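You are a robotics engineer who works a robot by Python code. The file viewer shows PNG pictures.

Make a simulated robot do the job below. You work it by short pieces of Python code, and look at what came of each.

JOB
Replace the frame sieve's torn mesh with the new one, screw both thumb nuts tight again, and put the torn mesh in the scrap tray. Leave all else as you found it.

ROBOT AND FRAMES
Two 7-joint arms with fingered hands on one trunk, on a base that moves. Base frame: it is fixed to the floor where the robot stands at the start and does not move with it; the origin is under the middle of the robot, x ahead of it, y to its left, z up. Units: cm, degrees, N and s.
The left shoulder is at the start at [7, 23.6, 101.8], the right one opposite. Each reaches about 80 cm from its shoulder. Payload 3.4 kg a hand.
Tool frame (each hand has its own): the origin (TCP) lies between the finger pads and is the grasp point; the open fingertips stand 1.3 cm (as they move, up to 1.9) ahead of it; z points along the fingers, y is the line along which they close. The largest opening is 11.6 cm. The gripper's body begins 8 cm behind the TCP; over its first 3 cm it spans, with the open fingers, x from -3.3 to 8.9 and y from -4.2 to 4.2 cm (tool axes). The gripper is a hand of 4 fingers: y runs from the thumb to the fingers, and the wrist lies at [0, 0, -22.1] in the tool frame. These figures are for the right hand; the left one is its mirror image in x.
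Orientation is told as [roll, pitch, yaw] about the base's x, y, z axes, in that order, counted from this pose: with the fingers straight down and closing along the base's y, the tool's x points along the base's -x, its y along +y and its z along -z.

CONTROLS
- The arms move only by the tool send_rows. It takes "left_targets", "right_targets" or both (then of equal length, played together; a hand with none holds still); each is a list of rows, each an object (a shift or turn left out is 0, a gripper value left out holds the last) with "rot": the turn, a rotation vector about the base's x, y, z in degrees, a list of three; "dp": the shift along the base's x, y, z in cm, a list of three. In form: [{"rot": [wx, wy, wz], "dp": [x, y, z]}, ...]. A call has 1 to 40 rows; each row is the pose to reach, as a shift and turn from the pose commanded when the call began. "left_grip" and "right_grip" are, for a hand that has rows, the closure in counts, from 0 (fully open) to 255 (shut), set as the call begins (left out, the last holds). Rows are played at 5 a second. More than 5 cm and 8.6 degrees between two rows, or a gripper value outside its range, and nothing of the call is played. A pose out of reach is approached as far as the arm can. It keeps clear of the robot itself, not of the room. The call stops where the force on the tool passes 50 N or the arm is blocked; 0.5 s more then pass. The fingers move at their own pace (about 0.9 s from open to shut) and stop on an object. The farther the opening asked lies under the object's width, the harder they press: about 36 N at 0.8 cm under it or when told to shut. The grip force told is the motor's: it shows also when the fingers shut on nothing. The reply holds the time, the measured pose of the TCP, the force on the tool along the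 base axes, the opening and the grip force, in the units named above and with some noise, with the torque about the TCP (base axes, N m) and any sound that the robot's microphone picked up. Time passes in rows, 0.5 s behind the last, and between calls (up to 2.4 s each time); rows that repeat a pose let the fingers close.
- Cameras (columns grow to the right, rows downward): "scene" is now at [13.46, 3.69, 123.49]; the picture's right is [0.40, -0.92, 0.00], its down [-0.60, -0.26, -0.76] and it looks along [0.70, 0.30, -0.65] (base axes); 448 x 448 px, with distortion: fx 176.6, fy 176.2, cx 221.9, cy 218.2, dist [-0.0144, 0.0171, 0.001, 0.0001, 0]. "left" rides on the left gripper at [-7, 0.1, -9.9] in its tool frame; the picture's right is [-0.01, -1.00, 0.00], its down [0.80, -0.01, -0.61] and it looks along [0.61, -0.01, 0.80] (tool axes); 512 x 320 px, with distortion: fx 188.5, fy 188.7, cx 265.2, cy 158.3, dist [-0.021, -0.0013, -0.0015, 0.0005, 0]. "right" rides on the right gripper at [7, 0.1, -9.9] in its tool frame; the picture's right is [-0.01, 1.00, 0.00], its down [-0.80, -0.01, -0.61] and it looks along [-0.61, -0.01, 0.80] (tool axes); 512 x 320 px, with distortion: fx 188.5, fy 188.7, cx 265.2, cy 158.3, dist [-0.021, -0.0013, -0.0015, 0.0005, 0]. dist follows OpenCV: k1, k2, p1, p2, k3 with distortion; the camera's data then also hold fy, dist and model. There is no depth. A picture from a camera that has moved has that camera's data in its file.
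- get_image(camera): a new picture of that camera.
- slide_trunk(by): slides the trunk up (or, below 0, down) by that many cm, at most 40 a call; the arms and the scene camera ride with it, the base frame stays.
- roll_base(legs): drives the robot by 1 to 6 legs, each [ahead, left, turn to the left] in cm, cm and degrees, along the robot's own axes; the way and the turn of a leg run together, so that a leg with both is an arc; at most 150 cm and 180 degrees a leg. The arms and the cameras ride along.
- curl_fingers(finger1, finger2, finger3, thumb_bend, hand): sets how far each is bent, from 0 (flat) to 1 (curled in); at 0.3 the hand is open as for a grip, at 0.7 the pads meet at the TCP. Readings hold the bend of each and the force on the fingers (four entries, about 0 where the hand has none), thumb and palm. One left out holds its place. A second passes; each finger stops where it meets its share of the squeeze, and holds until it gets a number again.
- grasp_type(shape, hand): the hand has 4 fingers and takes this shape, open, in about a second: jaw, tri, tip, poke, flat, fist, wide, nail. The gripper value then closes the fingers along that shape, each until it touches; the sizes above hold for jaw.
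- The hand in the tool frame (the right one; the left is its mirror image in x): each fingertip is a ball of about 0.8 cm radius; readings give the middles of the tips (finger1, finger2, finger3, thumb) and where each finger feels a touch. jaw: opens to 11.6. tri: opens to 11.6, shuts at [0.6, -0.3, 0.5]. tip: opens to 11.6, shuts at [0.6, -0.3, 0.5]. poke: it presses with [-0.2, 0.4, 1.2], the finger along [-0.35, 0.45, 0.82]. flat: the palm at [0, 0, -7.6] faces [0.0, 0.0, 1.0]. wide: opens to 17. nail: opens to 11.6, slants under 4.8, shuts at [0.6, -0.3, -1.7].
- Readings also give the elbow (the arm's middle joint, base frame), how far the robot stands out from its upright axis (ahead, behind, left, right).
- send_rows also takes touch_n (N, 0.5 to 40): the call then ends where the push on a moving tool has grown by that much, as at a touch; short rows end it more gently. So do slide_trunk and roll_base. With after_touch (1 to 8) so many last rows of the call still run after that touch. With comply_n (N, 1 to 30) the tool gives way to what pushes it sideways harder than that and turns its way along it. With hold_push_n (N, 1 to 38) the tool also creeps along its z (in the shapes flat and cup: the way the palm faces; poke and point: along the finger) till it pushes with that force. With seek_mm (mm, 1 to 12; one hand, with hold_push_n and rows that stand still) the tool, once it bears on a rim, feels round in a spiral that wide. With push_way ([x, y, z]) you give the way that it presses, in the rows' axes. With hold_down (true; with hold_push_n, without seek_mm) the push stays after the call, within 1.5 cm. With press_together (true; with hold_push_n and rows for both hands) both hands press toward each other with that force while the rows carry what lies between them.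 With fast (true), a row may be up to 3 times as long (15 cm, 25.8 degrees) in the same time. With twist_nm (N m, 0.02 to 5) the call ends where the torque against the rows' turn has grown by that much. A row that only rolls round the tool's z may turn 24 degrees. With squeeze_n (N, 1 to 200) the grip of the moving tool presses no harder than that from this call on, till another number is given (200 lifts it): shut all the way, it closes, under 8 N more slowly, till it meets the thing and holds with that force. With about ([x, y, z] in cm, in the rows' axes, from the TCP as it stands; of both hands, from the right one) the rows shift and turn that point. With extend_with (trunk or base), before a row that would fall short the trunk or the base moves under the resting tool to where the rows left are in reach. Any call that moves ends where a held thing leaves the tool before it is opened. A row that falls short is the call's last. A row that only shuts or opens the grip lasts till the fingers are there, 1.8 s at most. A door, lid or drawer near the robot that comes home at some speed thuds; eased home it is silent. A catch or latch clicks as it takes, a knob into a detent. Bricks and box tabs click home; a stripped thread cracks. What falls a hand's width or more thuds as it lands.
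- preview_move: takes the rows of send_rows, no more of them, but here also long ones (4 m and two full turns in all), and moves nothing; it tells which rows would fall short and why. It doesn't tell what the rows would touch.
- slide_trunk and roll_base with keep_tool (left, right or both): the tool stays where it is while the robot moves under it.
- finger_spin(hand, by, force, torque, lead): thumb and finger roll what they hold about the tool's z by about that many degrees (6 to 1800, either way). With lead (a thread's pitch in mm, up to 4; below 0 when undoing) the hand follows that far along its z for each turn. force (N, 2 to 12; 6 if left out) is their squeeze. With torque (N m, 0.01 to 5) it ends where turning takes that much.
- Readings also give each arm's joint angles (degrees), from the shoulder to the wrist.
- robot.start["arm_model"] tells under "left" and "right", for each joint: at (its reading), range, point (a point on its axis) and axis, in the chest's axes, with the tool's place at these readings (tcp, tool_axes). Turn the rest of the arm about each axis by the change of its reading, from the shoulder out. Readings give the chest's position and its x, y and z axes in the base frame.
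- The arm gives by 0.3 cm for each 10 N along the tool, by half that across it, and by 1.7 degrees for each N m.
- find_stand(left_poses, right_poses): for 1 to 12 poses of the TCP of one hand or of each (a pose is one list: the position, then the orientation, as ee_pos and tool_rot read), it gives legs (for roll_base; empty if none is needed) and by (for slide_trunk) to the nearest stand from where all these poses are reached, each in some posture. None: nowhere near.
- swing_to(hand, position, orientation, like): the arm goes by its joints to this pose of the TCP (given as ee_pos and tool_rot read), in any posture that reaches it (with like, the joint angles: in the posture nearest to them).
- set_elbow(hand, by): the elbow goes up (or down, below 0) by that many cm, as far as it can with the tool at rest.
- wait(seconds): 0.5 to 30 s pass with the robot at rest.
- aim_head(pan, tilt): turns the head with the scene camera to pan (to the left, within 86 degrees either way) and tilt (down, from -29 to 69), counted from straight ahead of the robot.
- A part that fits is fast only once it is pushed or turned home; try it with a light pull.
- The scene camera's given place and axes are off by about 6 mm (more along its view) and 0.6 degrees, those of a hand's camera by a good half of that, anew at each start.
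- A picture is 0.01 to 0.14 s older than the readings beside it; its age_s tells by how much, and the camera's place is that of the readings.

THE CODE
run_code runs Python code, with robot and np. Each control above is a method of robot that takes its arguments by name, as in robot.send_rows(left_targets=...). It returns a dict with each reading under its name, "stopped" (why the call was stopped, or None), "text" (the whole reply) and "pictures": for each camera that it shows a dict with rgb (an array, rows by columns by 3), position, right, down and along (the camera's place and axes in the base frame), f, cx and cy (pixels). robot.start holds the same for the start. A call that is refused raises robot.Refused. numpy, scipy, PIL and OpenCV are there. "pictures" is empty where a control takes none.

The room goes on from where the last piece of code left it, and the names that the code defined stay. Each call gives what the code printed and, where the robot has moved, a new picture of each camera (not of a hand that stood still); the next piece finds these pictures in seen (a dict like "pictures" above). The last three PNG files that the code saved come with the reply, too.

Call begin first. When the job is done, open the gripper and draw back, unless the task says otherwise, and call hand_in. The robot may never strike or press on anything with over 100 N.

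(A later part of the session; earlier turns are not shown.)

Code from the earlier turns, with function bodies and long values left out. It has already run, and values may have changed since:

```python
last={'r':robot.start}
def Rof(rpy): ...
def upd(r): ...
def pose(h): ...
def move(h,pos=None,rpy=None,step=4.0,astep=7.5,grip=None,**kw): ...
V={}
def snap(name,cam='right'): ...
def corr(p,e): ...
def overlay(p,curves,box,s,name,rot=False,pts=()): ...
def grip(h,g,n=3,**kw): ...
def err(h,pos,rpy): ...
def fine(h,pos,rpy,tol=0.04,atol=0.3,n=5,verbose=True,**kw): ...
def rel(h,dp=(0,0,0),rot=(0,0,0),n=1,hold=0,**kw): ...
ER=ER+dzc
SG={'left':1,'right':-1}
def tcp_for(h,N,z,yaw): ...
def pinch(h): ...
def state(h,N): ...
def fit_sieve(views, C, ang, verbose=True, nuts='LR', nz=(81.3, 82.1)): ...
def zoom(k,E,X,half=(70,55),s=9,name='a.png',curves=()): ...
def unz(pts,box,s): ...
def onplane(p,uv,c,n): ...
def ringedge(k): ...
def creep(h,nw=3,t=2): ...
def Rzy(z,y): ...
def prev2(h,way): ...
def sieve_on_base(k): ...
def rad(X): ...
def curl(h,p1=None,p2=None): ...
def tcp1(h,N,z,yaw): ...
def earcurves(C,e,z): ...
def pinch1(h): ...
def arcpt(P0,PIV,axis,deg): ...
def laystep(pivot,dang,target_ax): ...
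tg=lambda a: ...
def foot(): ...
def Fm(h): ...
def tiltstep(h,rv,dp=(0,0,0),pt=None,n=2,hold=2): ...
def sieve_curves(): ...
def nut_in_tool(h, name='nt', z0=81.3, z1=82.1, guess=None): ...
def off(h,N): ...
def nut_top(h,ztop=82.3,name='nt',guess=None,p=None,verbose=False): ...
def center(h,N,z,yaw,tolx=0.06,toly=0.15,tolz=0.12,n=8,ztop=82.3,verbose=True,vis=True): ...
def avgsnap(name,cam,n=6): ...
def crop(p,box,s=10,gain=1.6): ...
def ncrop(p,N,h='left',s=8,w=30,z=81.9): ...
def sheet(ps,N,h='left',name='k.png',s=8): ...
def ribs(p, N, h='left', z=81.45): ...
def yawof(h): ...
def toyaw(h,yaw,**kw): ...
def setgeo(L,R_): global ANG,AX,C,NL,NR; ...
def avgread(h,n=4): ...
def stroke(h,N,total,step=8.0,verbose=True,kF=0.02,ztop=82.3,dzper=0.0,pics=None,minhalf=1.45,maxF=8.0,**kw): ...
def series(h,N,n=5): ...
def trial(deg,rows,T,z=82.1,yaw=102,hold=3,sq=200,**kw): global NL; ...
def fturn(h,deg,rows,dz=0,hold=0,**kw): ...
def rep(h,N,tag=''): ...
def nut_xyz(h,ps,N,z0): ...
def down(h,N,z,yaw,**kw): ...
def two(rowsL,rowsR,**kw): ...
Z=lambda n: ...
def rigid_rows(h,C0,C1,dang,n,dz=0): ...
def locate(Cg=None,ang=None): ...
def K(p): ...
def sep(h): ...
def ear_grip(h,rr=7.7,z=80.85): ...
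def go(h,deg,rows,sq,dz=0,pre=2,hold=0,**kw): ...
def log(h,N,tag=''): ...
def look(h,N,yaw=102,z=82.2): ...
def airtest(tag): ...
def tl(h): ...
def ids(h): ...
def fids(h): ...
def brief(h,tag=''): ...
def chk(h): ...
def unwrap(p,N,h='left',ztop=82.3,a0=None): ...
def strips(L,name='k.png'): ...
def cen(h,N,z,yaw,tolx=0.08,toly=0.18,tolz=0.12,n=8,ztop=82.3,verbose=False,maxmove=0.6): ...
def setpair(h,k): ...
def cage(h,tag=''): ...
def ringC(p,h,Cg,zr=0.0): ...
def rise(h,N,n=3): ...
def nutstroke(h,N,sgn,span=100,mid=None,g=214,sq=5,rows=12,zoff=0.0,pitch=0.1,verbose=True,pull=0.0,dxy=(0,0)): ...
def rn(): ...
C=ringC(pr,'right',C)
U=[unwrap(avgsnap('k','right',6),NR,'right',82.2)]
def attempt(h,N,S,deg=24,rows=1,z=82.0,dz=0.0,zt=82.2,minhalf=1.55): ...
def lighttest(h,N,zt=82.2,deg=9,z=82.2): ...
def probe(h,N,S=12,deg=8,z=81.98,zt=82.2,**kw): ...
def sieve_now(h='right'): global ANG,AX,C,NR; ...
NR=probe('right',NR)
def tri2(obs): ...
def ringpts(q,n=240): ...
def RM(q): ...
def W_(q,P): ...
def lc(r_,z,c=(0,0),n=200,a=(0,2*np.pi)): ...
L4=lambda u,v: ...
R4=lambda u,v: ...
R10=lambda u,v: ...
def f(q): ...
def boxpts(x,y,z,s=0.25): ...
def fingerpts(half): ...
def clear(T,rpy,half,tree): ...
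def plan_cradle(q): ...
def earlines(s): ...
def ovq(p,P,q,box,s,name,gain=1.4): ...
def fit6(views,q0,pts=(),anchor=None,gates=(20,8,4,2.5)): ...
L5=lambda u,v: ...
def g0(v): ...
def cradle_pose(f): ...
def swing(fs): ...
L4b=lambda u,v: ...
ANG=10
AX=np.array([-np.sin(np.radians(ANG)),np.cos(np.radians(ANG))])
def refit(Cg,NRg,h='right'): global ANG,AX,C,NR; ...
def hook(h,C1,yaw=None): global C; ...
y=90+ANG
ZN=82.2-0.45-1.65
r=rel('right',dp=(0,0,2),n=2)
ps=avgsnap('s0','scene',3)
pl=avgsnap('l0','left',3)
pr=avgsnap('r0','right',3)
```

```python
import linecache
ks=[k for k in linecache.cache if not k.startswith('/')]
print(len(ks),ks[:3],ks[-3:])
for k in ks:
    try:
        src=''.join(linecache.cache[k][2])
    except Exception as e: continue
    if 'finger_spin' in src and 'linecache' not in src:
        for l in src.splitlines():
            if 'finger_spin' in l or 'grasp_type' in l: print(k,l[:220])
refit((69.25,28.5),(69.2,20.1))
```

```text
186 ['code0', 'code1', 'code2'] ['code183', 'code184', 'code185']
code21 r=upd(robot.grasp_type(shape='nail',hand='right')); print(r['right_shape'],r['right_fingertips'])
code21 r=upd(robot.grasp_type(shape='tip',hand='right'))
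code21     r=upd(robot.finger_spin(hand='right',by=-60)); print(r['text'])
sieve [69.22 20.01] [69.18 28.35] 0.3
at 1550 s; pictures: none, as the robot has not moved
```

```python
r=rel('right',dp=(0,0,4),n=2); r=move('right',[71,23,96],[0,0,106])
p0=pose('right')[0]; print(p0,yawof('right'))
try:
    r=upd(robot.finger_spin(hand='right',by=60,lead=-1,force=4)); t=r['text']; print(t[:400]); print('...'); print(t[-900:])
except robot.Refused as e: print('REF',e)
print(pose('right')[0],yawof('right'),last['r']['right_fingertips'])
```

```text
[71.05 22.71 95.95] 106.0
clock: 1556.2
left_ee_pos: [67.5, 39.07, 86.21]
left_tool_rot: [0.3, 0.1, 101.8]
left_ft_force: [0.5, -0.9, 1.1]
left_mean force: [0.06, -0.09, 0.03]
left_wrist_torque: [-0.02, 0.03, 0.03]
left_width: 3.81
left_finger_force: 0.0
left_shape: jaw
left_bend: [0.57, 0.56, 0.56, 0.57]
left_finger forces: [0.0, 0.1, 0.0, 0.0, 0.0, 0.0]
left_fingertips: [[-1.9, 2.81, 0.51], [1.86, 2.76, 0.48], [1.9, -2.8
...
1, 95.92]
right_tool_rot: [0.0, 0.0, 106.0]
right_ft_force: [-0.1, 0.3, -0.1]
right_mean force: [-0.02, 0.22, -0.01]
right_wrist_torque: [0.02, -0.03, 0.02]
right_width: 0.02
right_finger_force: 3.9
right_shape: nail
right_bend: [0.76, 0.76, 0.77, 0.56]
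right_finger forces: [0.0, 0.0, 0.1, 0.1, 0.0, 0.0]
right_fingertips: [[1.91, 0.61, -1.75], [-1.95, 0.74, -1.74], [-1.88, -0.5, -1.79], [1.95, -0.49, -1.68]]
right_joint angles: [105.0, 23.9, -107.5, 100.5, -78.6, 76.5, 57.1]
right_elbow: [59.33, -4.98, 124.89]
trunk travel left (down, up): [-69.5, 24.5]
robot x, y, heading: [26.63, 26.97, 0.0]
stands out: [51.0, 26.3, 45.7, 38.7]
chest position: [27.24, 27.32, 118.87]
chest axes: [[1.0, 0.0003, -0.003], [-0.0003, 1.0, -0.0003], [0.003, 0.0003, 1.0]]
head pan, tilt: [0.1, 55.0]
stops so far: 2, the hardest at 88 N
fingers rolled: 0.0
strokes: 0
stopped: the jaws are shut, and hold nothing
[71.06 22.71 95.92] 106.0 [[1.91, 0.61, -1.75], [-1.95, 0.74, -1.74], [-1.88, -0.5, -1.79], [1.95, -0.49, -1.68]]
at 1556 s; pictures: scene, right
```

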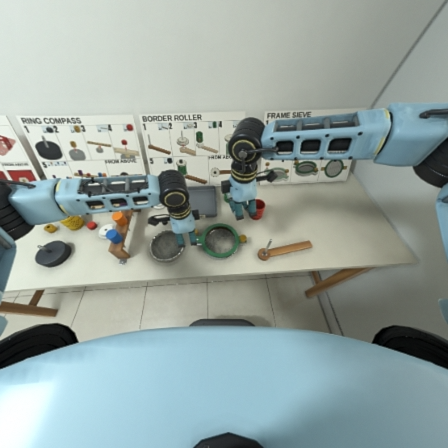

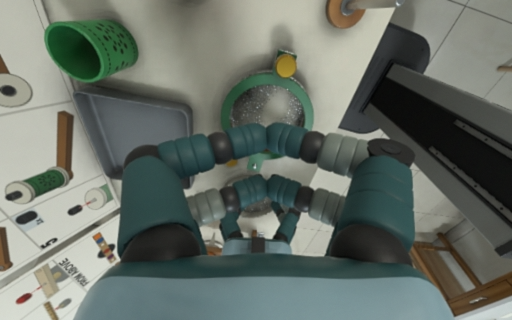

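```python
r=upd(robot.grasp_type(shape='jaw',hand='right')); r=grip('right',168,n=3,squeeze_n=5); setpair('right',2)
r=move('right',[71,18,96],[0,0,70])
for deg,rows,fast,ab in ((48,2,False,True),(70,2,True,True),(70,2,True,False),(60,1,True,True)):
    p,R=pose('right'); a=(R@np.array([SG['right']*1.9,0,0.45])).tolist(); t0=last['r']['clock']; y0=yawof('right')
    rr=[{'dp':[0,0,0],'rot':[0,0,deg*(i+1)/rows]} for i in range(rows)]
    kw={}
    if fast: kw['fast']=True
    if ab: kw['about']=a
    try:
        r=upd(robot.send_rows(right_targets=rr,**kw)); print(deg,rows,fast,ab,'ok dt',round(r['clock']-t0,2),'turned',round(yawof('right')-y0,1),r['stopped'],r['text'][r['text'].find('stops so far'):][:300])
        r=move('right',[71,18,96],[0,0,70])
    except robot.Refused as e: print(deg,rows,fast,ab,'REF',e)
```

```text
48 2 False True REF row 1 steps farther than a row can; nothing moved
70 2 True True REF row 1 steps farther than a row can; nothing moved
70 2 True False REF row 1 steps farther than a row can; nothing moved
60 1 True True REF row 1 steps farther than a row can; nothing moved
at 1561 s; pictures: scene, right
```

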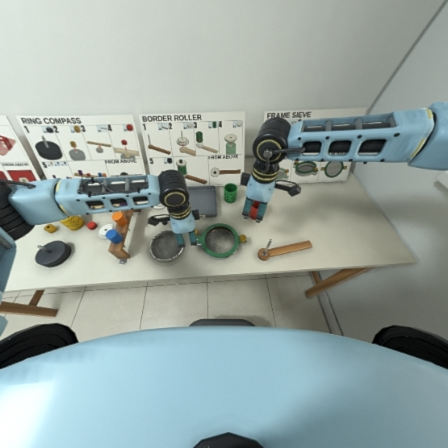

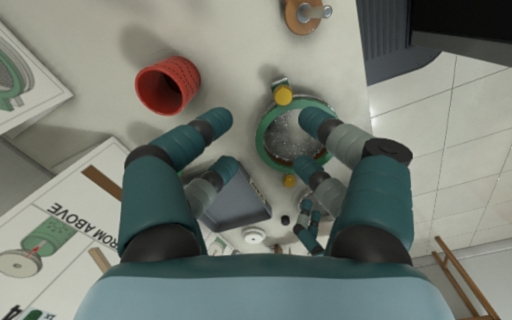

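```python
setpair('left',2); setpair('right',2)
pl=avgsnap('l1','left',3); CL=ringC(pl,'left',C); print('left sees',CL,'right',C)
y=90+ANG; N=CL+8.0*AX
grip('left',174,n=1,squeeze_n=5)
move('left',tcp_for('left',N,84.0,y),[0,0,y],step=2); pl=avgsnap('l1','left',3); CL=ringC(pl,'left',CL); print(CL); N=CL+8.0*AX
down('left',N,80.8,y); fine('left',tcp_for('left',N,80.8,y),[0,0,y],tol=0.12,atol=0.7,n=4,verbose=False); brief('left','open')
crop(avgsnap('l1','left',2),(185,80,345,240),s=5,gain=1.4).save('a.png')
move('right',tcp_for('right',NR,92,y+8),[0,0,y+8],step=2); move('right',tcp_for('right',NR,85.5,y+8),[0,0,y+8],step=2)
refit(C,NR)
overlay(corr(V['r1'],ER),[np.c_[C+lc(6.93,0)[:,:2],np.full(200,80.75)],np.c_[NR+lc(1.2,0)[:,:2],np.full(200,82.2)]],(165,70,365,270),4,'b.png')
```

```text
left sees [69.27 28.59] right [69.18 28.35]
[69.22 28.73]
open w 3.66 motor 0.2 ff [0.1, 0.0, 0.1, 0.1] half 2.75 tz [0.53 0.53] other 2.68 Ft [ 0.9  0.7 -0.5] Tz 0.0 z 80.62 yaw 90.4 
sieve [69.26 20.09] [69.18 28.34] 0.5
at 1569 s; pictures: scene, right, left, a.png, b.png
```

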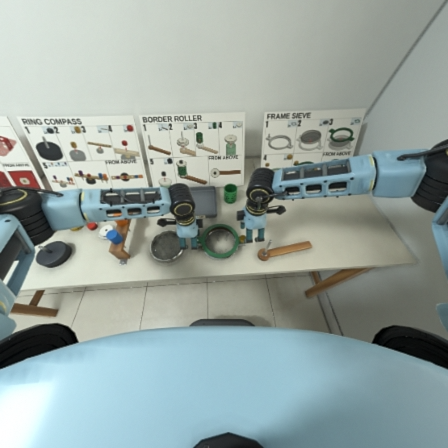

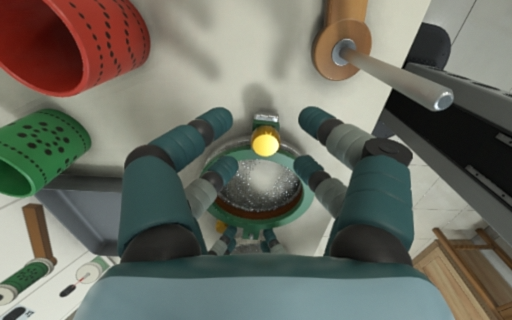

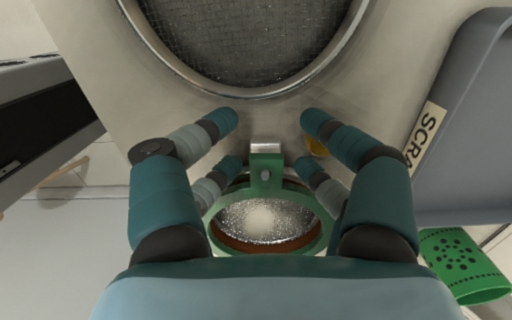

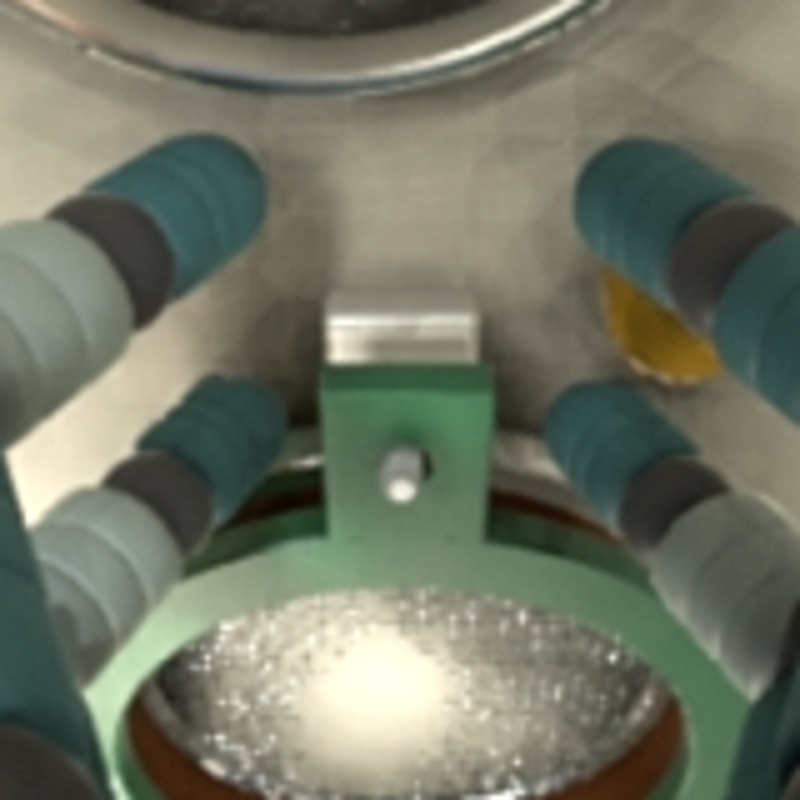

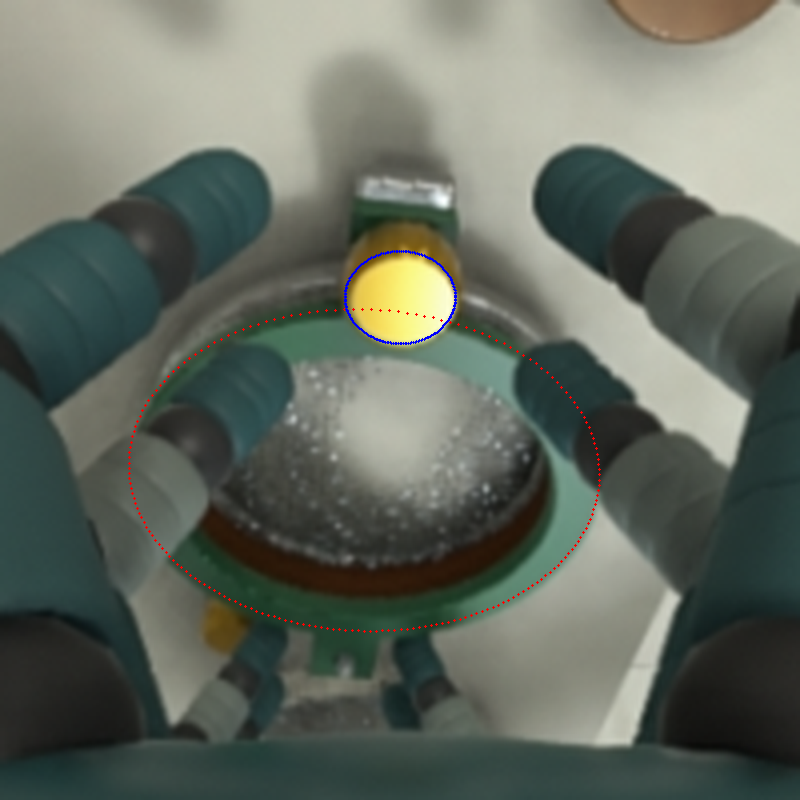

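```python
def half(h):
    tp=np.array(last['r'][h+'_fingertips']); a,b=ids(h); return (tp[a,1]-tp[b,1])/2
def safe_open(h,g=168):
    if half(h)<1.15: raise RuntimeError(f'{h} tips over the nut? half {half(h):.2f} ff {last["r"][h+"_finger forces"]}')
    return grip(h,g,n=1)
def stroke2(h,N,g,sq,deg,rows,z=82.12,zt=82.2,mid=None,minhalf=1.5,dz=0.0,n=2,**kw):
    mid=90+ANG if mid is None else mid; y0=mid-deg/2; toyaw(h,y0); N=cen(h,N,z,y0,ztop=zt,tolx=0.06,n=10)
    grip(h,g,n=n,squeeze_n=sq); brief(h,f'g{g} S{sq} closed'); o=off(h,nut_top(h,zt,guess=N)); print('    off',o)
    if half(h)>minhalf and abs(o[0])<0.3:
        r=fturn(h,deg,rows,dz=dz,**kw); brief(h,'    turned'); n_=nut_top(h,zt,guess=N); print('    off',None if n_ is None else off(h,n_))
    safe_open(h); toyaw(h,mid); N=cen(h,N,z+0.1,mid,ztop=zt,maxmove=0.9); U.append(unwrap(avgsnap('k',h,6),N,h,zt))
    return N
y=90+ANG
fine('left',tcp_for('left',CL+8.0*AX,80.85,y),[0,0,y],tol=0.1,atol=0.7,n=3,verbose=False)
grip('left',214,n=3,squeeze_n=7); brief('left','hold')
refit(C,NR); y=90+ANG
move('right',tcp_for('right',NR,84,y),[0,0,y]); down('right',NR,82.35,y)
NR=cen('right',NR,82.22,y,ztop=82.2,verbose=True); U=[unwrap(avgsnap('k','right',6),NR,'right',82.2)]
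NR=stroke2('right',NR,214,7.5,72,3,z=82.2)
strips([u*0.7 for u in U]); brief('left','hold')
```

```text
hold w 1.8 motor 0.1 ff [0.1, 0.0, 1.7, 1.7] half 1.83 tz [0.52 0.5 ] other 1.77 Ft [-0.2  0.6 -0.1] Tz 0.0 z 81.01 yaw 90.4 
sieve [69.25 20.09] [69.21 28.35] 0.3
 centred 4 off [-0.07  0.02  0.01] N [69.28 20.19]
g214 S7.5 closed w 1.79 motor 0.0 ff [0.0, 0.1, 4.3, 1.5] half 1.90 tz [0.49 0.55] other 1.73 Ft [ 0.9 -0.6 -2.4] Tz 0.01 z 82.21 yaw 54.1 
    off [-0.13  0.01]
    turned w 1.86 motor 0.0 ff [0.0, 0.1, 3.2, 4.5] half 1.89 tz [0.49 0.48] other 1.72 Ft [ 2.  -1.2  0.3] Tz -0.05 z 82.13 yaw 126.2 
    off [-0.21  0.01]
hold w 1.77 motor 0.0 ff [0.0, 0.1, 7.7, 7.7] half 1.81 tz [0.5  0.44] other 1.77 Ft [-0.6 -0.8 -0.7] Tz 0.0 z 81.01 yaw 90.4
at 1587 s; pictures: scene, right, left, k.png
```

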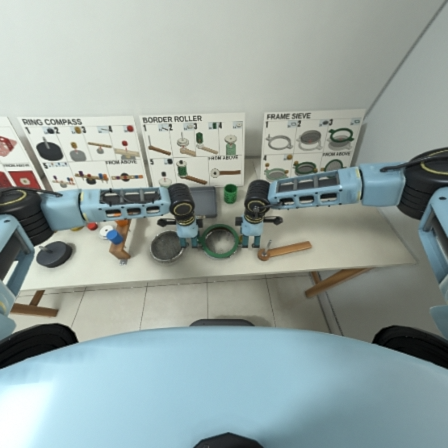

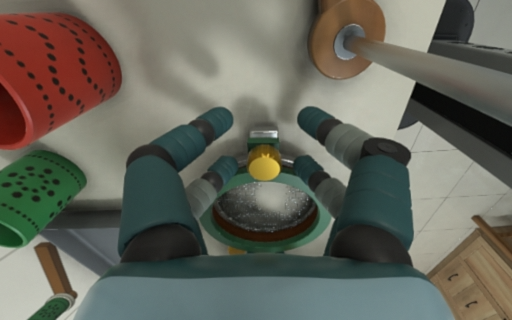

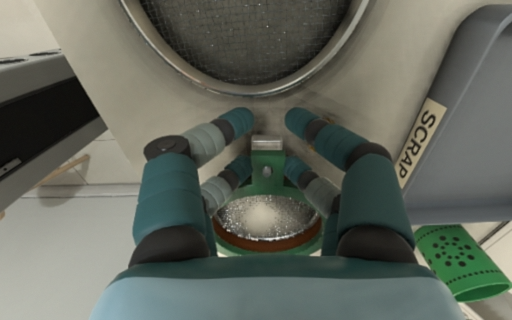

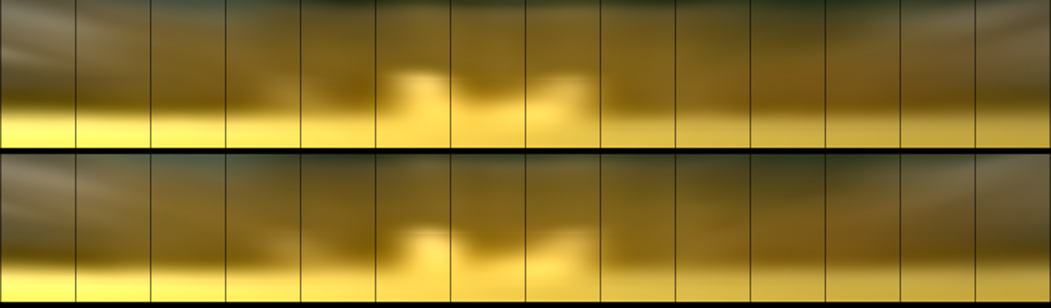

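```python
NR=stroke2('right',NR,222,14,75,3,z=82.15)
strips([u*0.7 for u in U]); brief('left','hold')
```

```text
g222 S14 closed w 1.74 motor 11.2 ff [0.0, 0.0, 11.7, 10.8] half 1.84 tz [0.41 0.44] other 0.64 Ft [-0.3  0.5  0.1] Tz 0.0 z 82.14 yaw 52.8 
    off [-0.06  0.1 ]
    turned w 1.5 motor 0.1 ff [0.1, 0.0, 1.1, 4.0] half 1.75 tz [0.59 0.45] other 1.42 Ft [ 0.9 -0.2 -3.7] Tz -0.01 z 82.23 yaw 127.7 
    off None
hold w 1.74 motor 0.1 ff [0.0, 0.0, 4.9, 5.1] half 1.72 tz [0.53 0.37] other 1.77 Ft [-0.5  0.2  0.2] Tz 0.03 z 81.00 yaw 90.4
at 1595 s; pictures: scene, k.png
```

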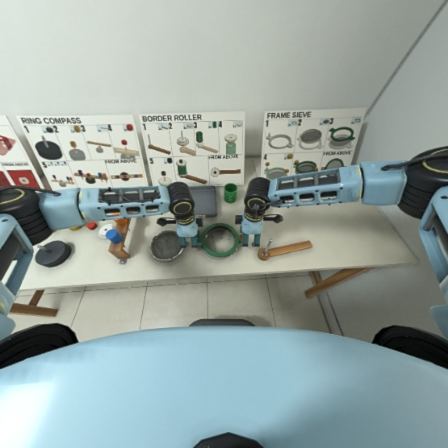

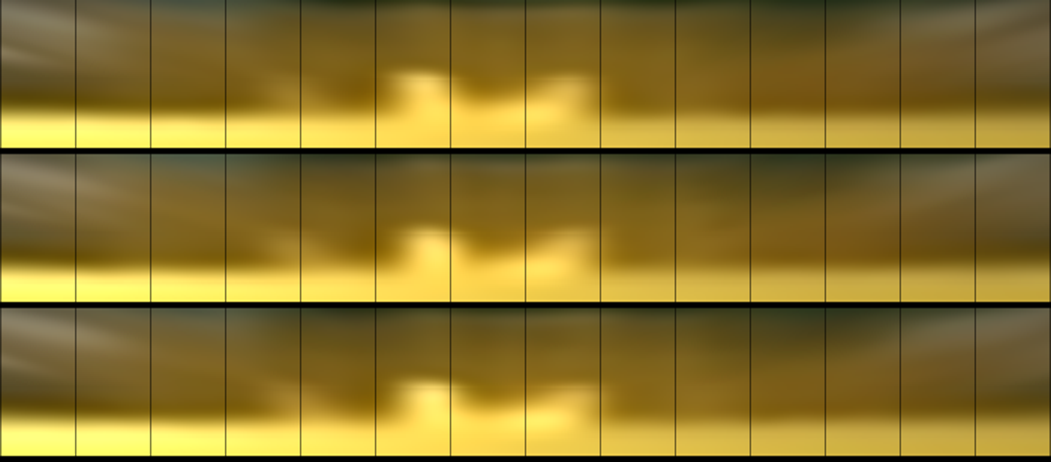

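```python
def stroke3(h,N,S,deg,rows,z=82.12,zt=82.2,mid=None,minhalf=1.6,dz=0.0,stages=(),**kw):
    mid=90+ANG if mid is None else mid; y0=mid-deg/2; toyaw(h,y0); N=cen(h,N,z,y0,ztop=zt,tolx=0.06,n=10)
    grip(h,222,n=2,squeeze_n=12); brief(h,'g222 closed'); n_=nut_top(h,zt,guess=N); o=off(h,n_) if n_ is not None else [9,9]; print('    off',o)
    ok=half(h)>1.7 and abs(o[0])<0.2
    for s in tuple(stages)+(S,):
        if not ok: break
        grip(h,255,n=1,squeeze_n=s); brief(h,f'S{s}'); n_=nut_top(h,zt,guess=N); o=off(h,n_) if n_ is not None else [9,9]; print('    off',o)
        ok=half(h)>minhalf and abs(o[0])<0.3
    if ok:
        r=fturn(h,deg,rows,dz=dz,**kw); brief(h,'    turned'); V['t']=snap('t',h); n_=nut_top(h,zt,guess=N,p=V['t']); print('    off',None if n_ is None else off(h,n_))
    if half(h)<1.15: raise RuntimeError('tips over the nut?')
    grip(h,168,n=1,squeeze_n=8); toyaw(h,mid); N=cen(h,N,z+0.1,mid,ztop=zt,maxmove=0.9); U.append(unwrap(avgsnap('k',h,6),N,h,zt))
    return N
refit(C,NR); brief('left','hold')
NR=stroke3('right',NR,22,50,2,z=82.1)
strips([u*0.7 for u in U]); brief('left','hold'); crop(V['t'],(205,110,325,220),s=7,gain=1.3).save('a.png')
```

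```text
sieve [69.45 20.36] [69.36 28.46] 0.6
hold w 1.74 motor 0.1 ff [0.0, 0.0, 4.9, 5.1] half 1.72 tz [0.53 0.37] other 1.77 Ft [-0.5  0.2  0.2] Tz 0.03 z 81.00 yaw 90.4 
g222 closed w 1.98 motor 11.7 ff [0.0, 0.1, 9.5, 9.6] half 1.85 tz [0.46 0.36] other 0.73 Ft [0.  0.1 0.6] Tz -0.03 z 81.98 yaw 65.4 
    off [0.03 0.1 ]
S22 w 1.95 motor 22.3 ff [0.1, 0.0, 18.3, 18.7] half 1.81 tz [0.41 0.36] other 0.47 Ft [ 0.9 -1.3  1.5] Tz -0.03 z 81.98 yaw 65.4 
    off [-0.05  0.07]
    turned w 0.74 motor 0.1 ff [0.0, 0.1, 0.0, 11.3] half 0.68 tz [0.33 0.07] other 0.83 Ft [10.   1.7 -3.7] Tz 0.03 z 82.07 yaw 115.8 
    off None
Traceback (most recent call last):
  File "code194", line 16, in <module>
    NR=stroke3('right',NR,22,50,2,z=82.1)
  File "code194", line 12, in stroke3
    if half(h)<1.15: raise RuntimeError('tips over the nut?')
                     ^^^^^^^^^^^^^^^^^^^^^^^^^^^^^^^^^^^^^^^^
RuntimeError: tips over the nut?
at 1609 s; pictures: scene, right
```

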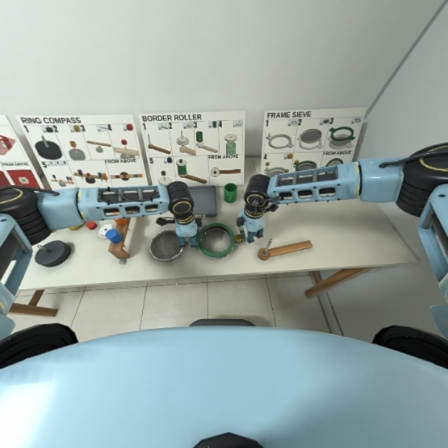

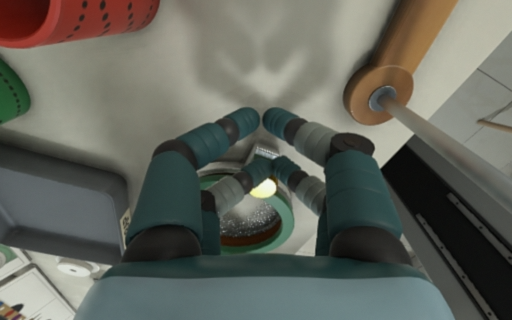

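```python
r=upd(robot.wait(seconds=0.5)); brief('right'); brief('left'); print(r['right_fingertips'],r['right_finger forces'],{k:v for k,v in r.items() if 'touch' in k})
crop(avgsnap('r1','right',3),(205,110,325,230),s=7,gain=1.3).save('a.png'); crop(avgsnap('l1','left',3),(185,90,345,260),s=5,gain=1.3).save('b.png')
crop(avgsnap('ss','scene',3),(150,200,300,290),s=6,gain=1.0).save('c.png')
```

```text
w 0.03 motor 21.9 ff [0.0, 0.0, 0.1, 0.1] half 0.43 tz [0.33 0.12] other 0.51 Ft [5.7 1.7 1. ] Tz 0.08 z 81.97 yaw 115.9 
 w 1.72 motor 0.1 ff [0.0, 0.1, 5.6, 1.0] half 1.71 tz [0.4  0.48] other 1.77 Ft [-5.3 -0.  -1.7] Tz -0.09 z 80.85 yaw 90.5 
[[1.87, 0.42, 0.45], [-1.87, 1.04, 0.33], [-1.96, 0.19, 0.12], [1.85, -0.59, 0.38]] [0.0, 0.1, 0.1, 0.0, 0.0, 0.0] {'left_touch': [None, [2.38, 1.67, 0.37], [2.3, -1.49, 0.4], None]}
at 1610 s; pictures: scene, right, a.png, b.png, c.png
```

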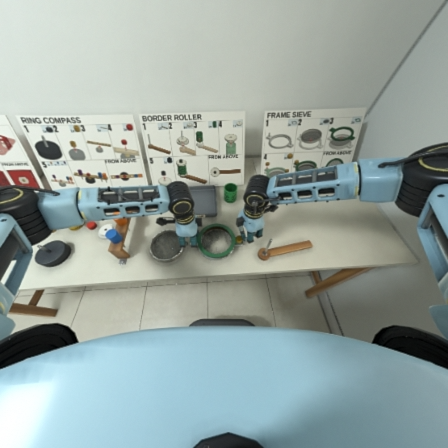

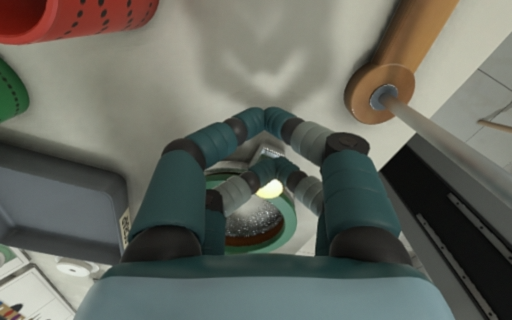

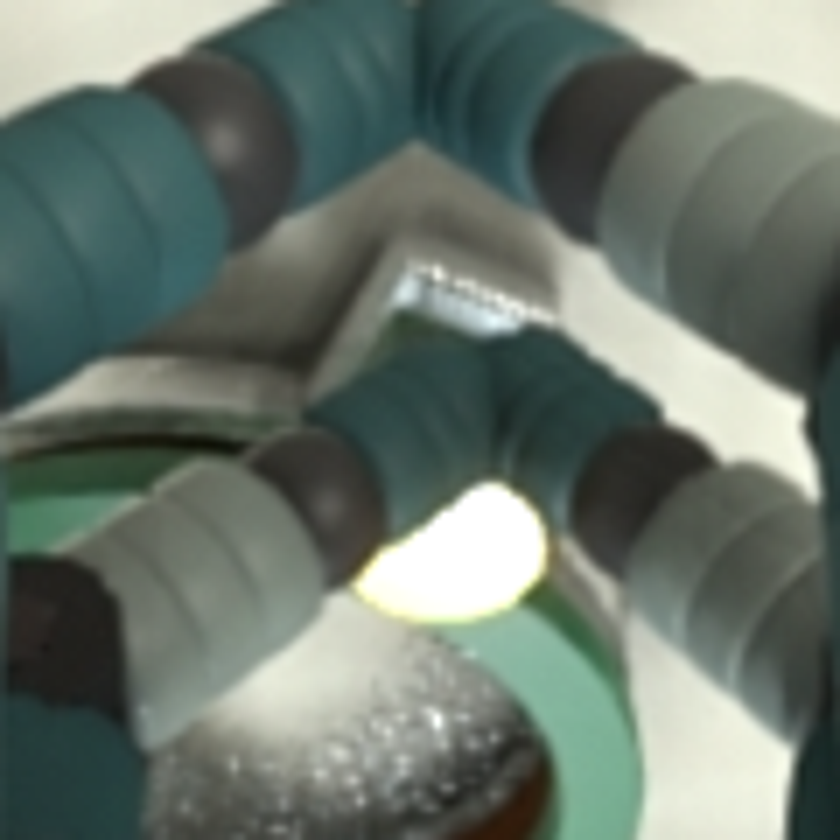

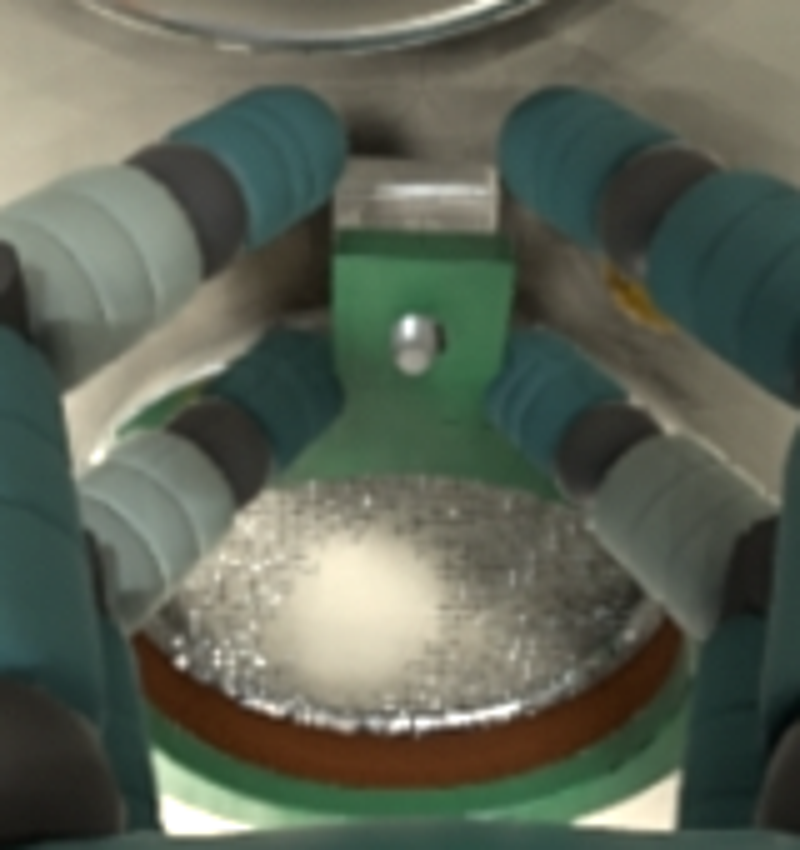

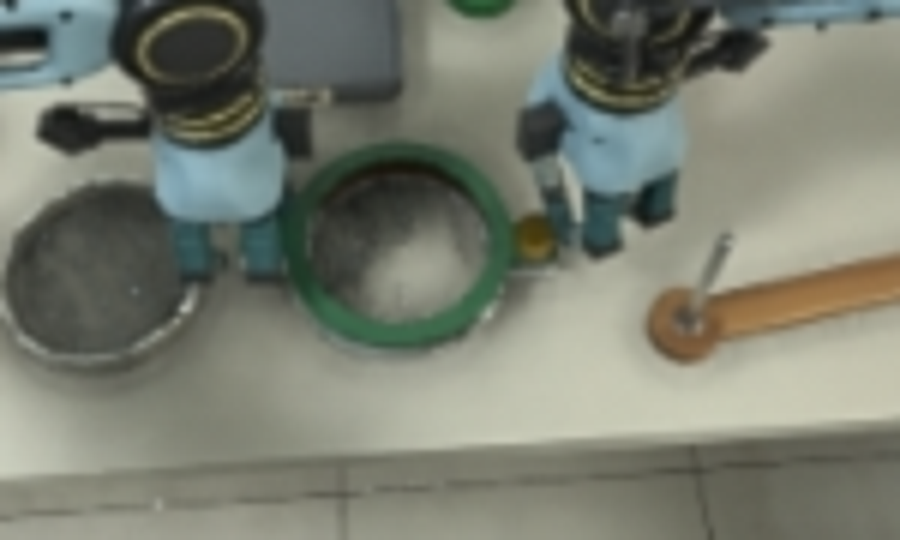

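```python
r=rel('right',dp=(0.2,-0.7,0.2),n=2); brief('right')
grip('right',168,n=2,squeeze_n=8); brief('right'); rel('right',dp=(0,0,0.2),n=1); toyaw('right',91)
refit(C+[0,1.1],NR+[0,1.2]); y=90+ANG
move('right',tcp_for('right',NR,82.35,y),[0,0,y],step=0.7,touch_n=4); NR=cen('right',NR,82.2,y,ztop=82.2); U.append(unwrap(avgsnap('k','right',6),NR,'right',82.2))
strips([u*0.7 for u in U]); brief('left','hold'); print(pinch('left'),(pinch('left')[:2]-C)@AX)
```

```text
w 0.02 motor 22.2 ff [0.0, 0.0, 0.1, 0.0] half 0.26 tz [ 0.33 -0.04] other 0.34 Ft [-0.7  0.5  0.3] Tz 0.0 z 82.17 yaw 115.7 
 w 3.92 motor 0.0 ff [0.0, 0.1, 0.1, 0.0] half 2.71 tz [0.54 0.5 ] other 2.78 Ft [-0.7  0.   0.2] Tz -0.02 z 82.16 yaw 115.6 
sieve [68.71 21.55] [68.91 29.63] -1.5
hold w 1.8 motor 0.1 ff [0.1, 0.0, 0.7, 0.6] half 1.69 tz [0.39 0.54] other 1.77 Ft [-0.7  0.8  0. ] Tz -0.03 z 80.78 yaw 90.7 
[69.25 36.86 80.31] 7.237986975214934
at 1616 s; pictures: scene, right, k.png
```

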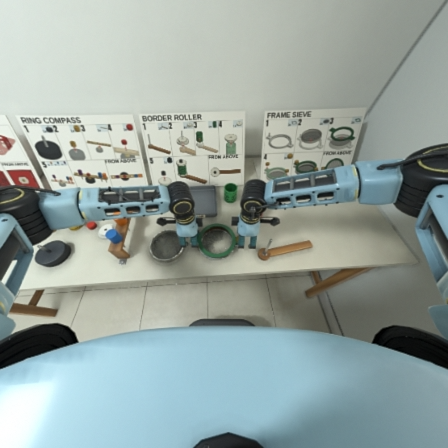

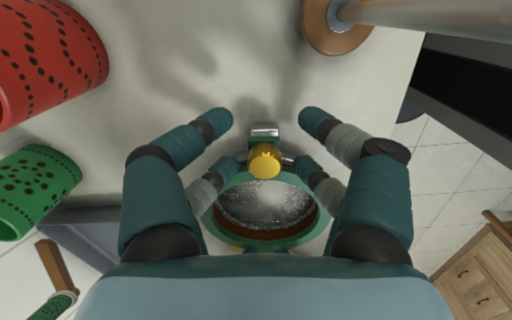

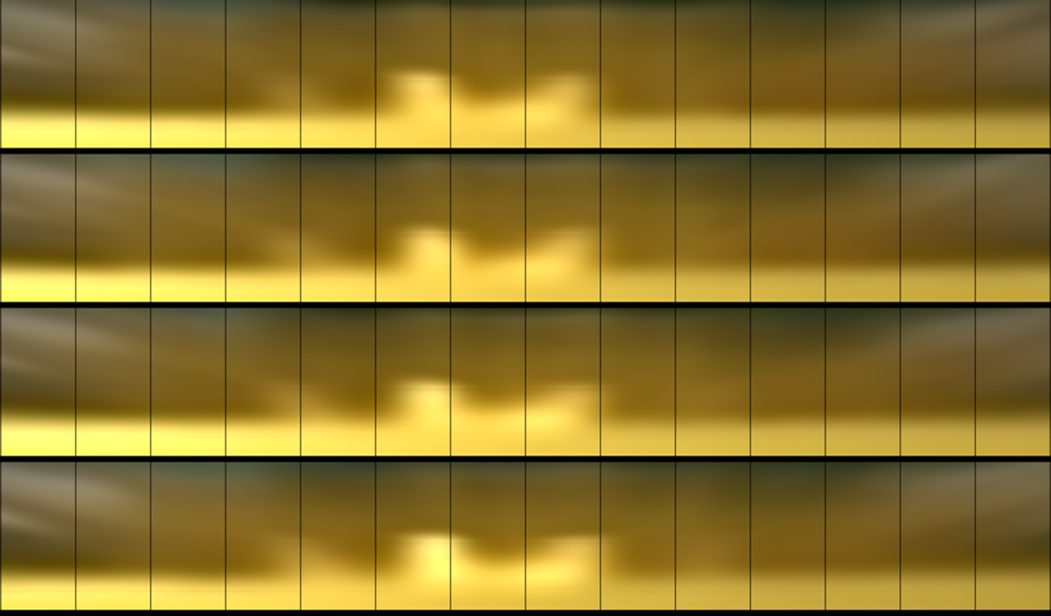

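```python
def touchx(h,n=4):
    out=[]
    for i in range(n):
        r=robot.get_image(camera='scene') if False else upd(robot.wait(seconds=0.5)) if i else last['r']
        t=r.get(h+'_touch'); a,b=ids(h); tp=np.array(r[h+'_fingertips'])
        if t and t[a] is not None and t[b] is not None: out.append(np.r_[np.array(t[a])-tp[a],np.array(t[b])-tp[b]])
    return np.array(out)
y=90+ANG
for dx in (0,0.25,-0.25):
    NR=cen('right',NR,82.15,y,ztop=82.2,tolx=0.06)
    R_=pose('right')[1]; rel('right',dp=-dx*R_[:,0],n=2) if dx else None
    o0=off('right',nut_top('right',82.2,guess=NR))
    grip('right',214,n=2,squeeze_n=5); brief('right',f'dx {dx}'); o1=off('right',nut_top('right',82.2,guess=NR)); t=touchx('right',3); print('  off',o0,o1); print(t.round(2))
    grip('right',168,n=1)
```

```text
dx 0 w 1.89 motor 0.1 ff [0.0, 0.1, 2.0, 2.4] half 1.94 tz [0.43 0.61] other 1.70 Ft [-0.2  0.  -1.8] Tz -0.02 z 82.20 yaw 88.3 
  off [-0.04  0.01] [ 0.09 -0.11]
[[ 0.2  -0.67  0.02  0.1   0.62  0.04]
 [ 0.06 -0.69  0.    0.03  0.67  0.02]
 [ 0.18 -0.53  0.09 -0.04  0.6  -0.04]]
dx 0.25 w 1.87 motor 0.1 ff [0.1, 0.1, 1.2, 1.3] half 1.90 tz [0.49 0.46] other 1.46 Ft [-0.6  0.1 -1. ] Tz 0.03 z 82.21 yaw 88.8 
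  off [0.2  0.05] [0.23 0.03]
[[ 0.1  -0.54  0.01  0.23  0.6   0.07]
 [ 0.09 -0.61  0.06  0.32  0.55  0.14]
 [ 0.12 -0.66 -0.02  0.2   0.55  0.04]]
dx -0.25 w 2.05 motor 4.9 ff [0.1, 0.1, 4.5, 4.5] half 1.92 tz [0.55 0.49] other 1.34 Ft [ 0.4 -0.   0.2] Tz -0.03 z 82.17 yaw 88.5 
  off [-0.22 -0.1 ] [-0.27 -0.07]
[[-0.06 -0.67 -0.03 -0.06  0.61  0.01]
 [-0.01 -0.63  0.05 -0.07  0.63 -0.01]
 [ 0.01 -0.59 -0.05 -0.11  0.63  0.03]]
at 1636 s; pictures: scene, right
```

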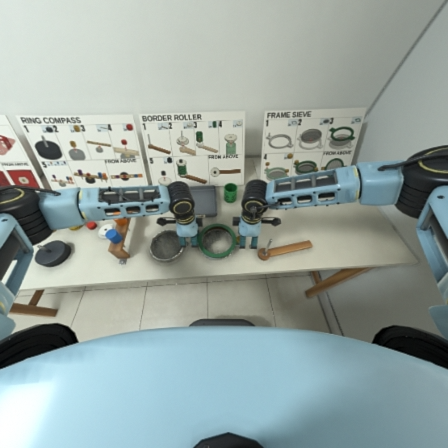

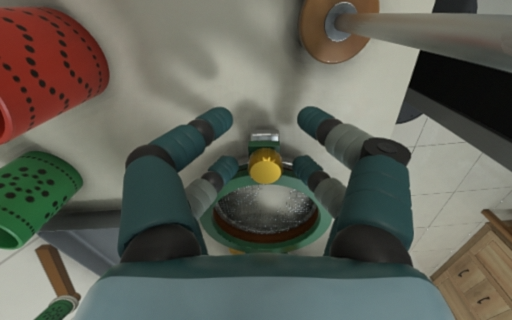

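```python
def cenb(h,N,z,yaw,bias=0.0,ztop=82.2,**kw):
    # as cen, but leaves the nut at tool-x offset bias (by vision)
    N=np.array(N,float); N0=N.copy()
    for i in range(kw.get('n',10)):
        n_=nut_top(h,ztop,guess=N)
        if n_ is not None and np.linalg.norm(n_-N)<0.8: N=n_ if i==0 else 0.5*(N+n_)
        if np.linalg.norm(N-N0)>0.9: raise RuntimeError(f'nut moved {N0} -> {N}')
        T=tcp_for(h,N-bias*Rof([0,0,yaw])[:2,0],z,yaw); dp,rv=err(h,T,[0,0,yaw]); o=pose(h)[1].T@dp
        if last['r'][h+'_ft_force'][2]>4: raise RuntimeError(f'bearing on something {last["r"][h+"_ft_force"]}')
        if abs(o[0])<kw.get('tolx',0.06) and abs(o[1])<0.15 and abs(o[2])<0.08 and np.linalg.norm(rv)<0.9: break
        k=0.8 if np.linalg.norm(rv)<10 else 8/np.linalg.norm(rv)
        upd(robot.send_rows(**{h+'_targets':[{'dp':(dp*k).tolist(),'rot':(rv*k).tolist()}]*2}))
    return N
def tx(h):
    r=last['r']; t=r.get(h+'_touch'); a,b=ids(h); tp=np.array(r[h+'_fingertips'])
    return None if not t else [None if t[i] is None else (np.array(t[i])-tp[i]).round(2).tolist() for i in (a,b)]
def stroke4(h,N,S,deg,rows,d0,z=82.15,zt=82.2,bias=-0.1,minhalf=1.58,stages=(),dz=0.0,**kw):
    mid=90+ANG; y0=mid+d0; toyaw(h,y0); N=cenb(h,N,z,y0,bias,zt)
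    grip(h,222,n=2,squeeze_n=12); brief(h,'g222'); n_=nut_top(h,zt,guess=N); o=off(h,n_) if n_ is not None else [9,9]; print('    off',o,tx(h))
    ok=half(h)>1.7 and abs(o[0]-bias)<0.2
    for s in tuple(stages)+(S,):
        if not ok: break
        grip(h,255,n=1,squeeze_n=s); brief(h,f'S{s}'); n_=nut_top(h,zt,guess=N); o=off(h,n_) if n_ is not None else [9,9]; print('    off',o,tx(h))
        ok=half(h)>minhalf and abs(o[0]-bias)<0.25
    if ok:
        r=fturn(h,deg,rows,dz=dz,**kw); brief(h,'    turned'); V['t']=snap('t',h); n_=nut_top(h,zt,guess=N,p=V['t']); print('    off',None if n_ is None else off(h,n_),tx(h))
    if half(h)<1.15: grip(h,255,n=1,squeeze_n=6); raise RuntimeError('tips off the nut')
    grip(h,168,n=1,squeeze_n=8); toyaw(h,mid); N=cen(h,N,z+0.1,mid,ztop=zt,maxmove=0.9); U.append(unwrap(avgsnap('k',h,6),N,h,zt))
    return N
grip('left',255,n=2,squeeze_n=12); brief('left','hold'); grip('left',255,n=2,squeeze_n=22); brief('left','hold'); print(tx('left'))
refit(C,NR); U=U[-1:]
NR=stroke4('right',NR,36,40,2,-15)
strips([u*0.7 for u in U]); brief('left','hold')
```

```text
hold w 0.32 motor 12.3 ff [0.0, 0.0, 10.5, 10.5] half 1.58 tz [0.45 0.41] other 0.51 Ft [-0.4 -0.1  0.9] Tz -0.01 z 80.78 yaw 90.6 
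hold w 0.33 motor 21.6 ff [0.0, 0.0, 19.2, 19.1] half 1.52 tz [0.45 0.36] other 0.46 Ft [0.8 0.2 0.9] Tz -0.05 z 80.78 yaw 90.6 
[[-0.02, -0.36, -0.01], [-0.07, 0.25, 0.01]]
sieve [68.81 21.33] [69.07 29.43] -1.8
g222 w 1.85 motor 11.7 ff [0.0, 0.0, 9.7, 9.6] half 1.66 tz [0.46 0.42] other 0.72 Ft [ 0.4 -0.1  1.4] Tz 0.05 z 82.14 yaw 73.4 
    off [-0.    0.03] [[-0.01, -0.4, -0.07], [0.16, 0.35, -0.03]]
hold w 0.34 motor 21.5 ff [0.0, 0.0, 18.6, 18.5] half 1.35 tz [0.43 0.41] other 0.30 Ft [-0.1 -0.3 -0.1] Tz -0.04 z 80.79 yaw 90.6
at 1649 s; pictures: scene, left, k.png
```

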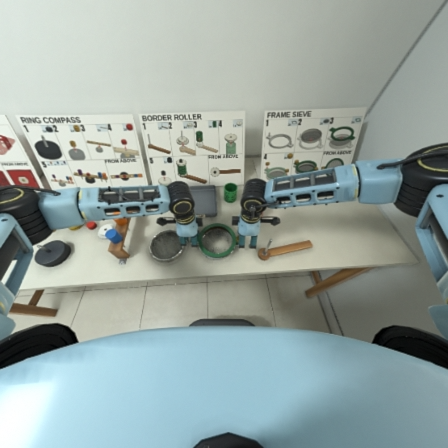

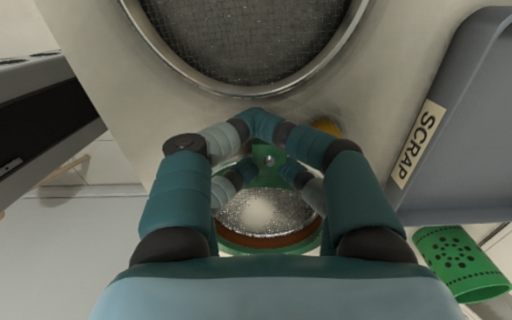

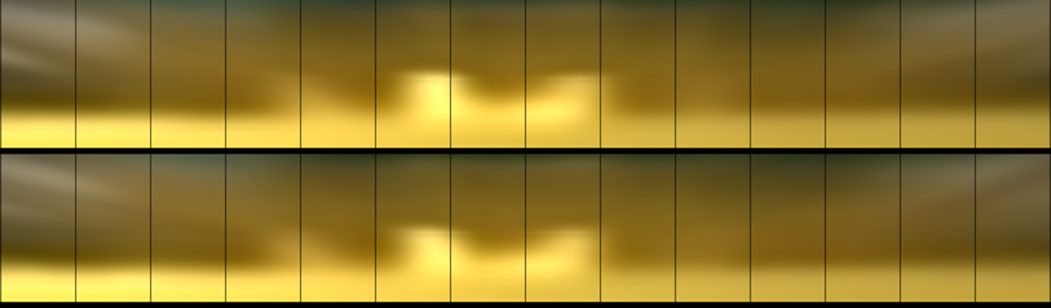

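```python
def softtest(tag,h='right'):
    global NR
    NR=cenb(h,NR,82.15,90+ANG,-0.1,82.2,tolx=0.1,n=4)
    grip(h,222,n=2,squeeze_n=12); brief(h,tag); print('     ',tx(h),'left half',round(half('left'),2),last['r']['left_finger forces'][1:3],'t',last['r']['clock'])
    assert half(h)>1.2
    grip(h,168,n=1,squeeze_n=8)
grip('left',255,n=1,squeeze_n=7); brief('left','S7')
grip('left',174,n=2,squeeze_n=7); brief('left','open')
softtest('left open'); softtest('left open again')
grip('left',212,n=3,squeeze_n=6); brief('left','light'); softtest('left light')
```

```text
S7 w 0.2 motor 8.6 ff [0.0, 0.0, 9.1, 9.1] half 1.40 tz [0.48 0.41] other 0.36 Ft [0.4 0.3 0.7] Tz 0.0 z 80.79 yaw 90.6 
open w 3.77 motor 0.0 ff [0.0, 0.0, 0.0, 0.0] half 2.62 tz [0.37 0.5 ] other 2.64 Ft [ 0.2 -0.4 -0. ] Tz 0.01 z 80.80 yaw 90.7 
left open w 1.89 motor 11.8 ff [0.0, 0.0, 9.6, 9.7] half 1.85 tz [0.36 0.45] other 0.68 Ft [ 1.2 -0.2  1.3] Tz -0.02 z 81.98 yaw 88.1 
      [[-0.08, -0.54, 0.04], [-0.05, 0.53, 0.06]] left half 2.62 [0.0, 0.0] t 1657.1
left open again w 1.84 motor 12.2 ff [0.0, 0.1, 10.2, 10.3] half 1.82 tz [0.45 0.42] other 0.66 Ft [ 1.  -0.7  0.9] Tz -0.03 z 82.14 yaw 88.2 
      [[0.17, -0.5, -0.04], [-0.04, 0.51, -0.01]] left half 2.62 [0.0, 0.0] t 1660.5
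light w 1.95 motor 0.0 ff [0.0, 0.0, 1.5, 0.3] half 1.75 tz [0.55 0.53] other 1.79 Ft [-0.5  0.2 -1. ] Tz -0.01 z 80.82 yaw 90.6 
left light w 1.52 motor 0.1 ff [0.1, 0.0, 1.6, 1.6] half 1.88 tz [0.54 0.53] other 1.53 Ft [ 0.3 -0.2 -1.6] Tz -0.04 z 82.14 yaw 88.2 
      [[0.05, -0.68, -0.14], [0.08, 0.63, 0.0]] left half 1.8 [0.1, 0.1] t 1667.1
at 1668 s; pictures: scene, left
```

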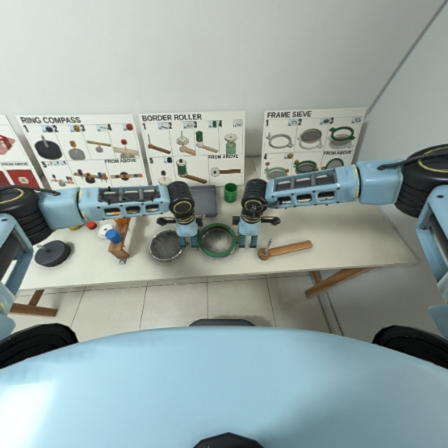

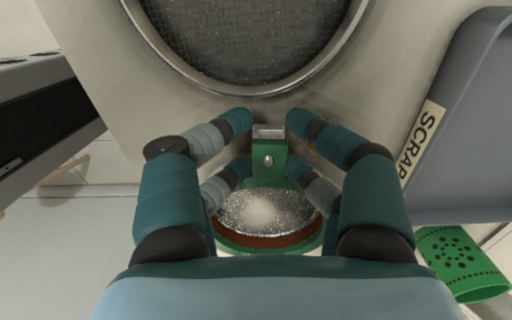

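```python
n0=nut_top('right',82.2,guess=NR)
for k in range(3):
    r=rel('left',dp=(*(-0.25*AX),0),n=1); n1=nut_top('right',82.2,guess=n0); print('pushed',(n1-n0).round(2),tx('left'),r['left_finger forces'][1:3],round(half('left'),2))
    if (n1-n0)@AX<-0.12: break
NR=n1; refit(C,NR)
NR=stroke4('right',NR,36,40,2,-18,bias=-0.16)
strips([u*0.7 for u in U]); brief('left','hold')
```

```text
pushed [ 0.01 -0.24] [[0.37, -0.25, -0.06], [0.12, 0.38, -0.15]] [0.8, 0.3] 1.8
sieve [69.06 21.16] [69.18 29.22] -0.9
g222 w 1.9 motor 12.4 ff [0.2, 0.0, 10.2, 10.5] half 1.77 tz [0.33 0.44] other 0.62 Ft [ 0.6 -1.   1.2] Tz 0.0 z 82.14 yaw 71.3 
    off [-0.06  0.15] [[0.03, -0.56, 0.01], [0.05, 0.47, -0.05]]
S36 w 1.66 motor 36.3 ff [0.0, 0.0, 31.9, 33.1] half 1.50 tz [0.31 0.43] other 0.41 Ft [ 2.3 -1.6  1.4] Tz -0.08 z 82.11 yaw 71.1 
    off [-0.46 -0.03] [[0.08, -0.38, -0.06], [-0.01, 0.17, -0.02]]
hold w 1.98 motor 0.0 ff [0.0, 0.0, 1.2, 0.8] half 1.76 tz [0.48 0.45] other 1.82 Ft [-1.9  0.4 -0.1] Tz 0.0 z 81.01 yaw 90.6
at 1688 s; pictures: scene, k.png
```

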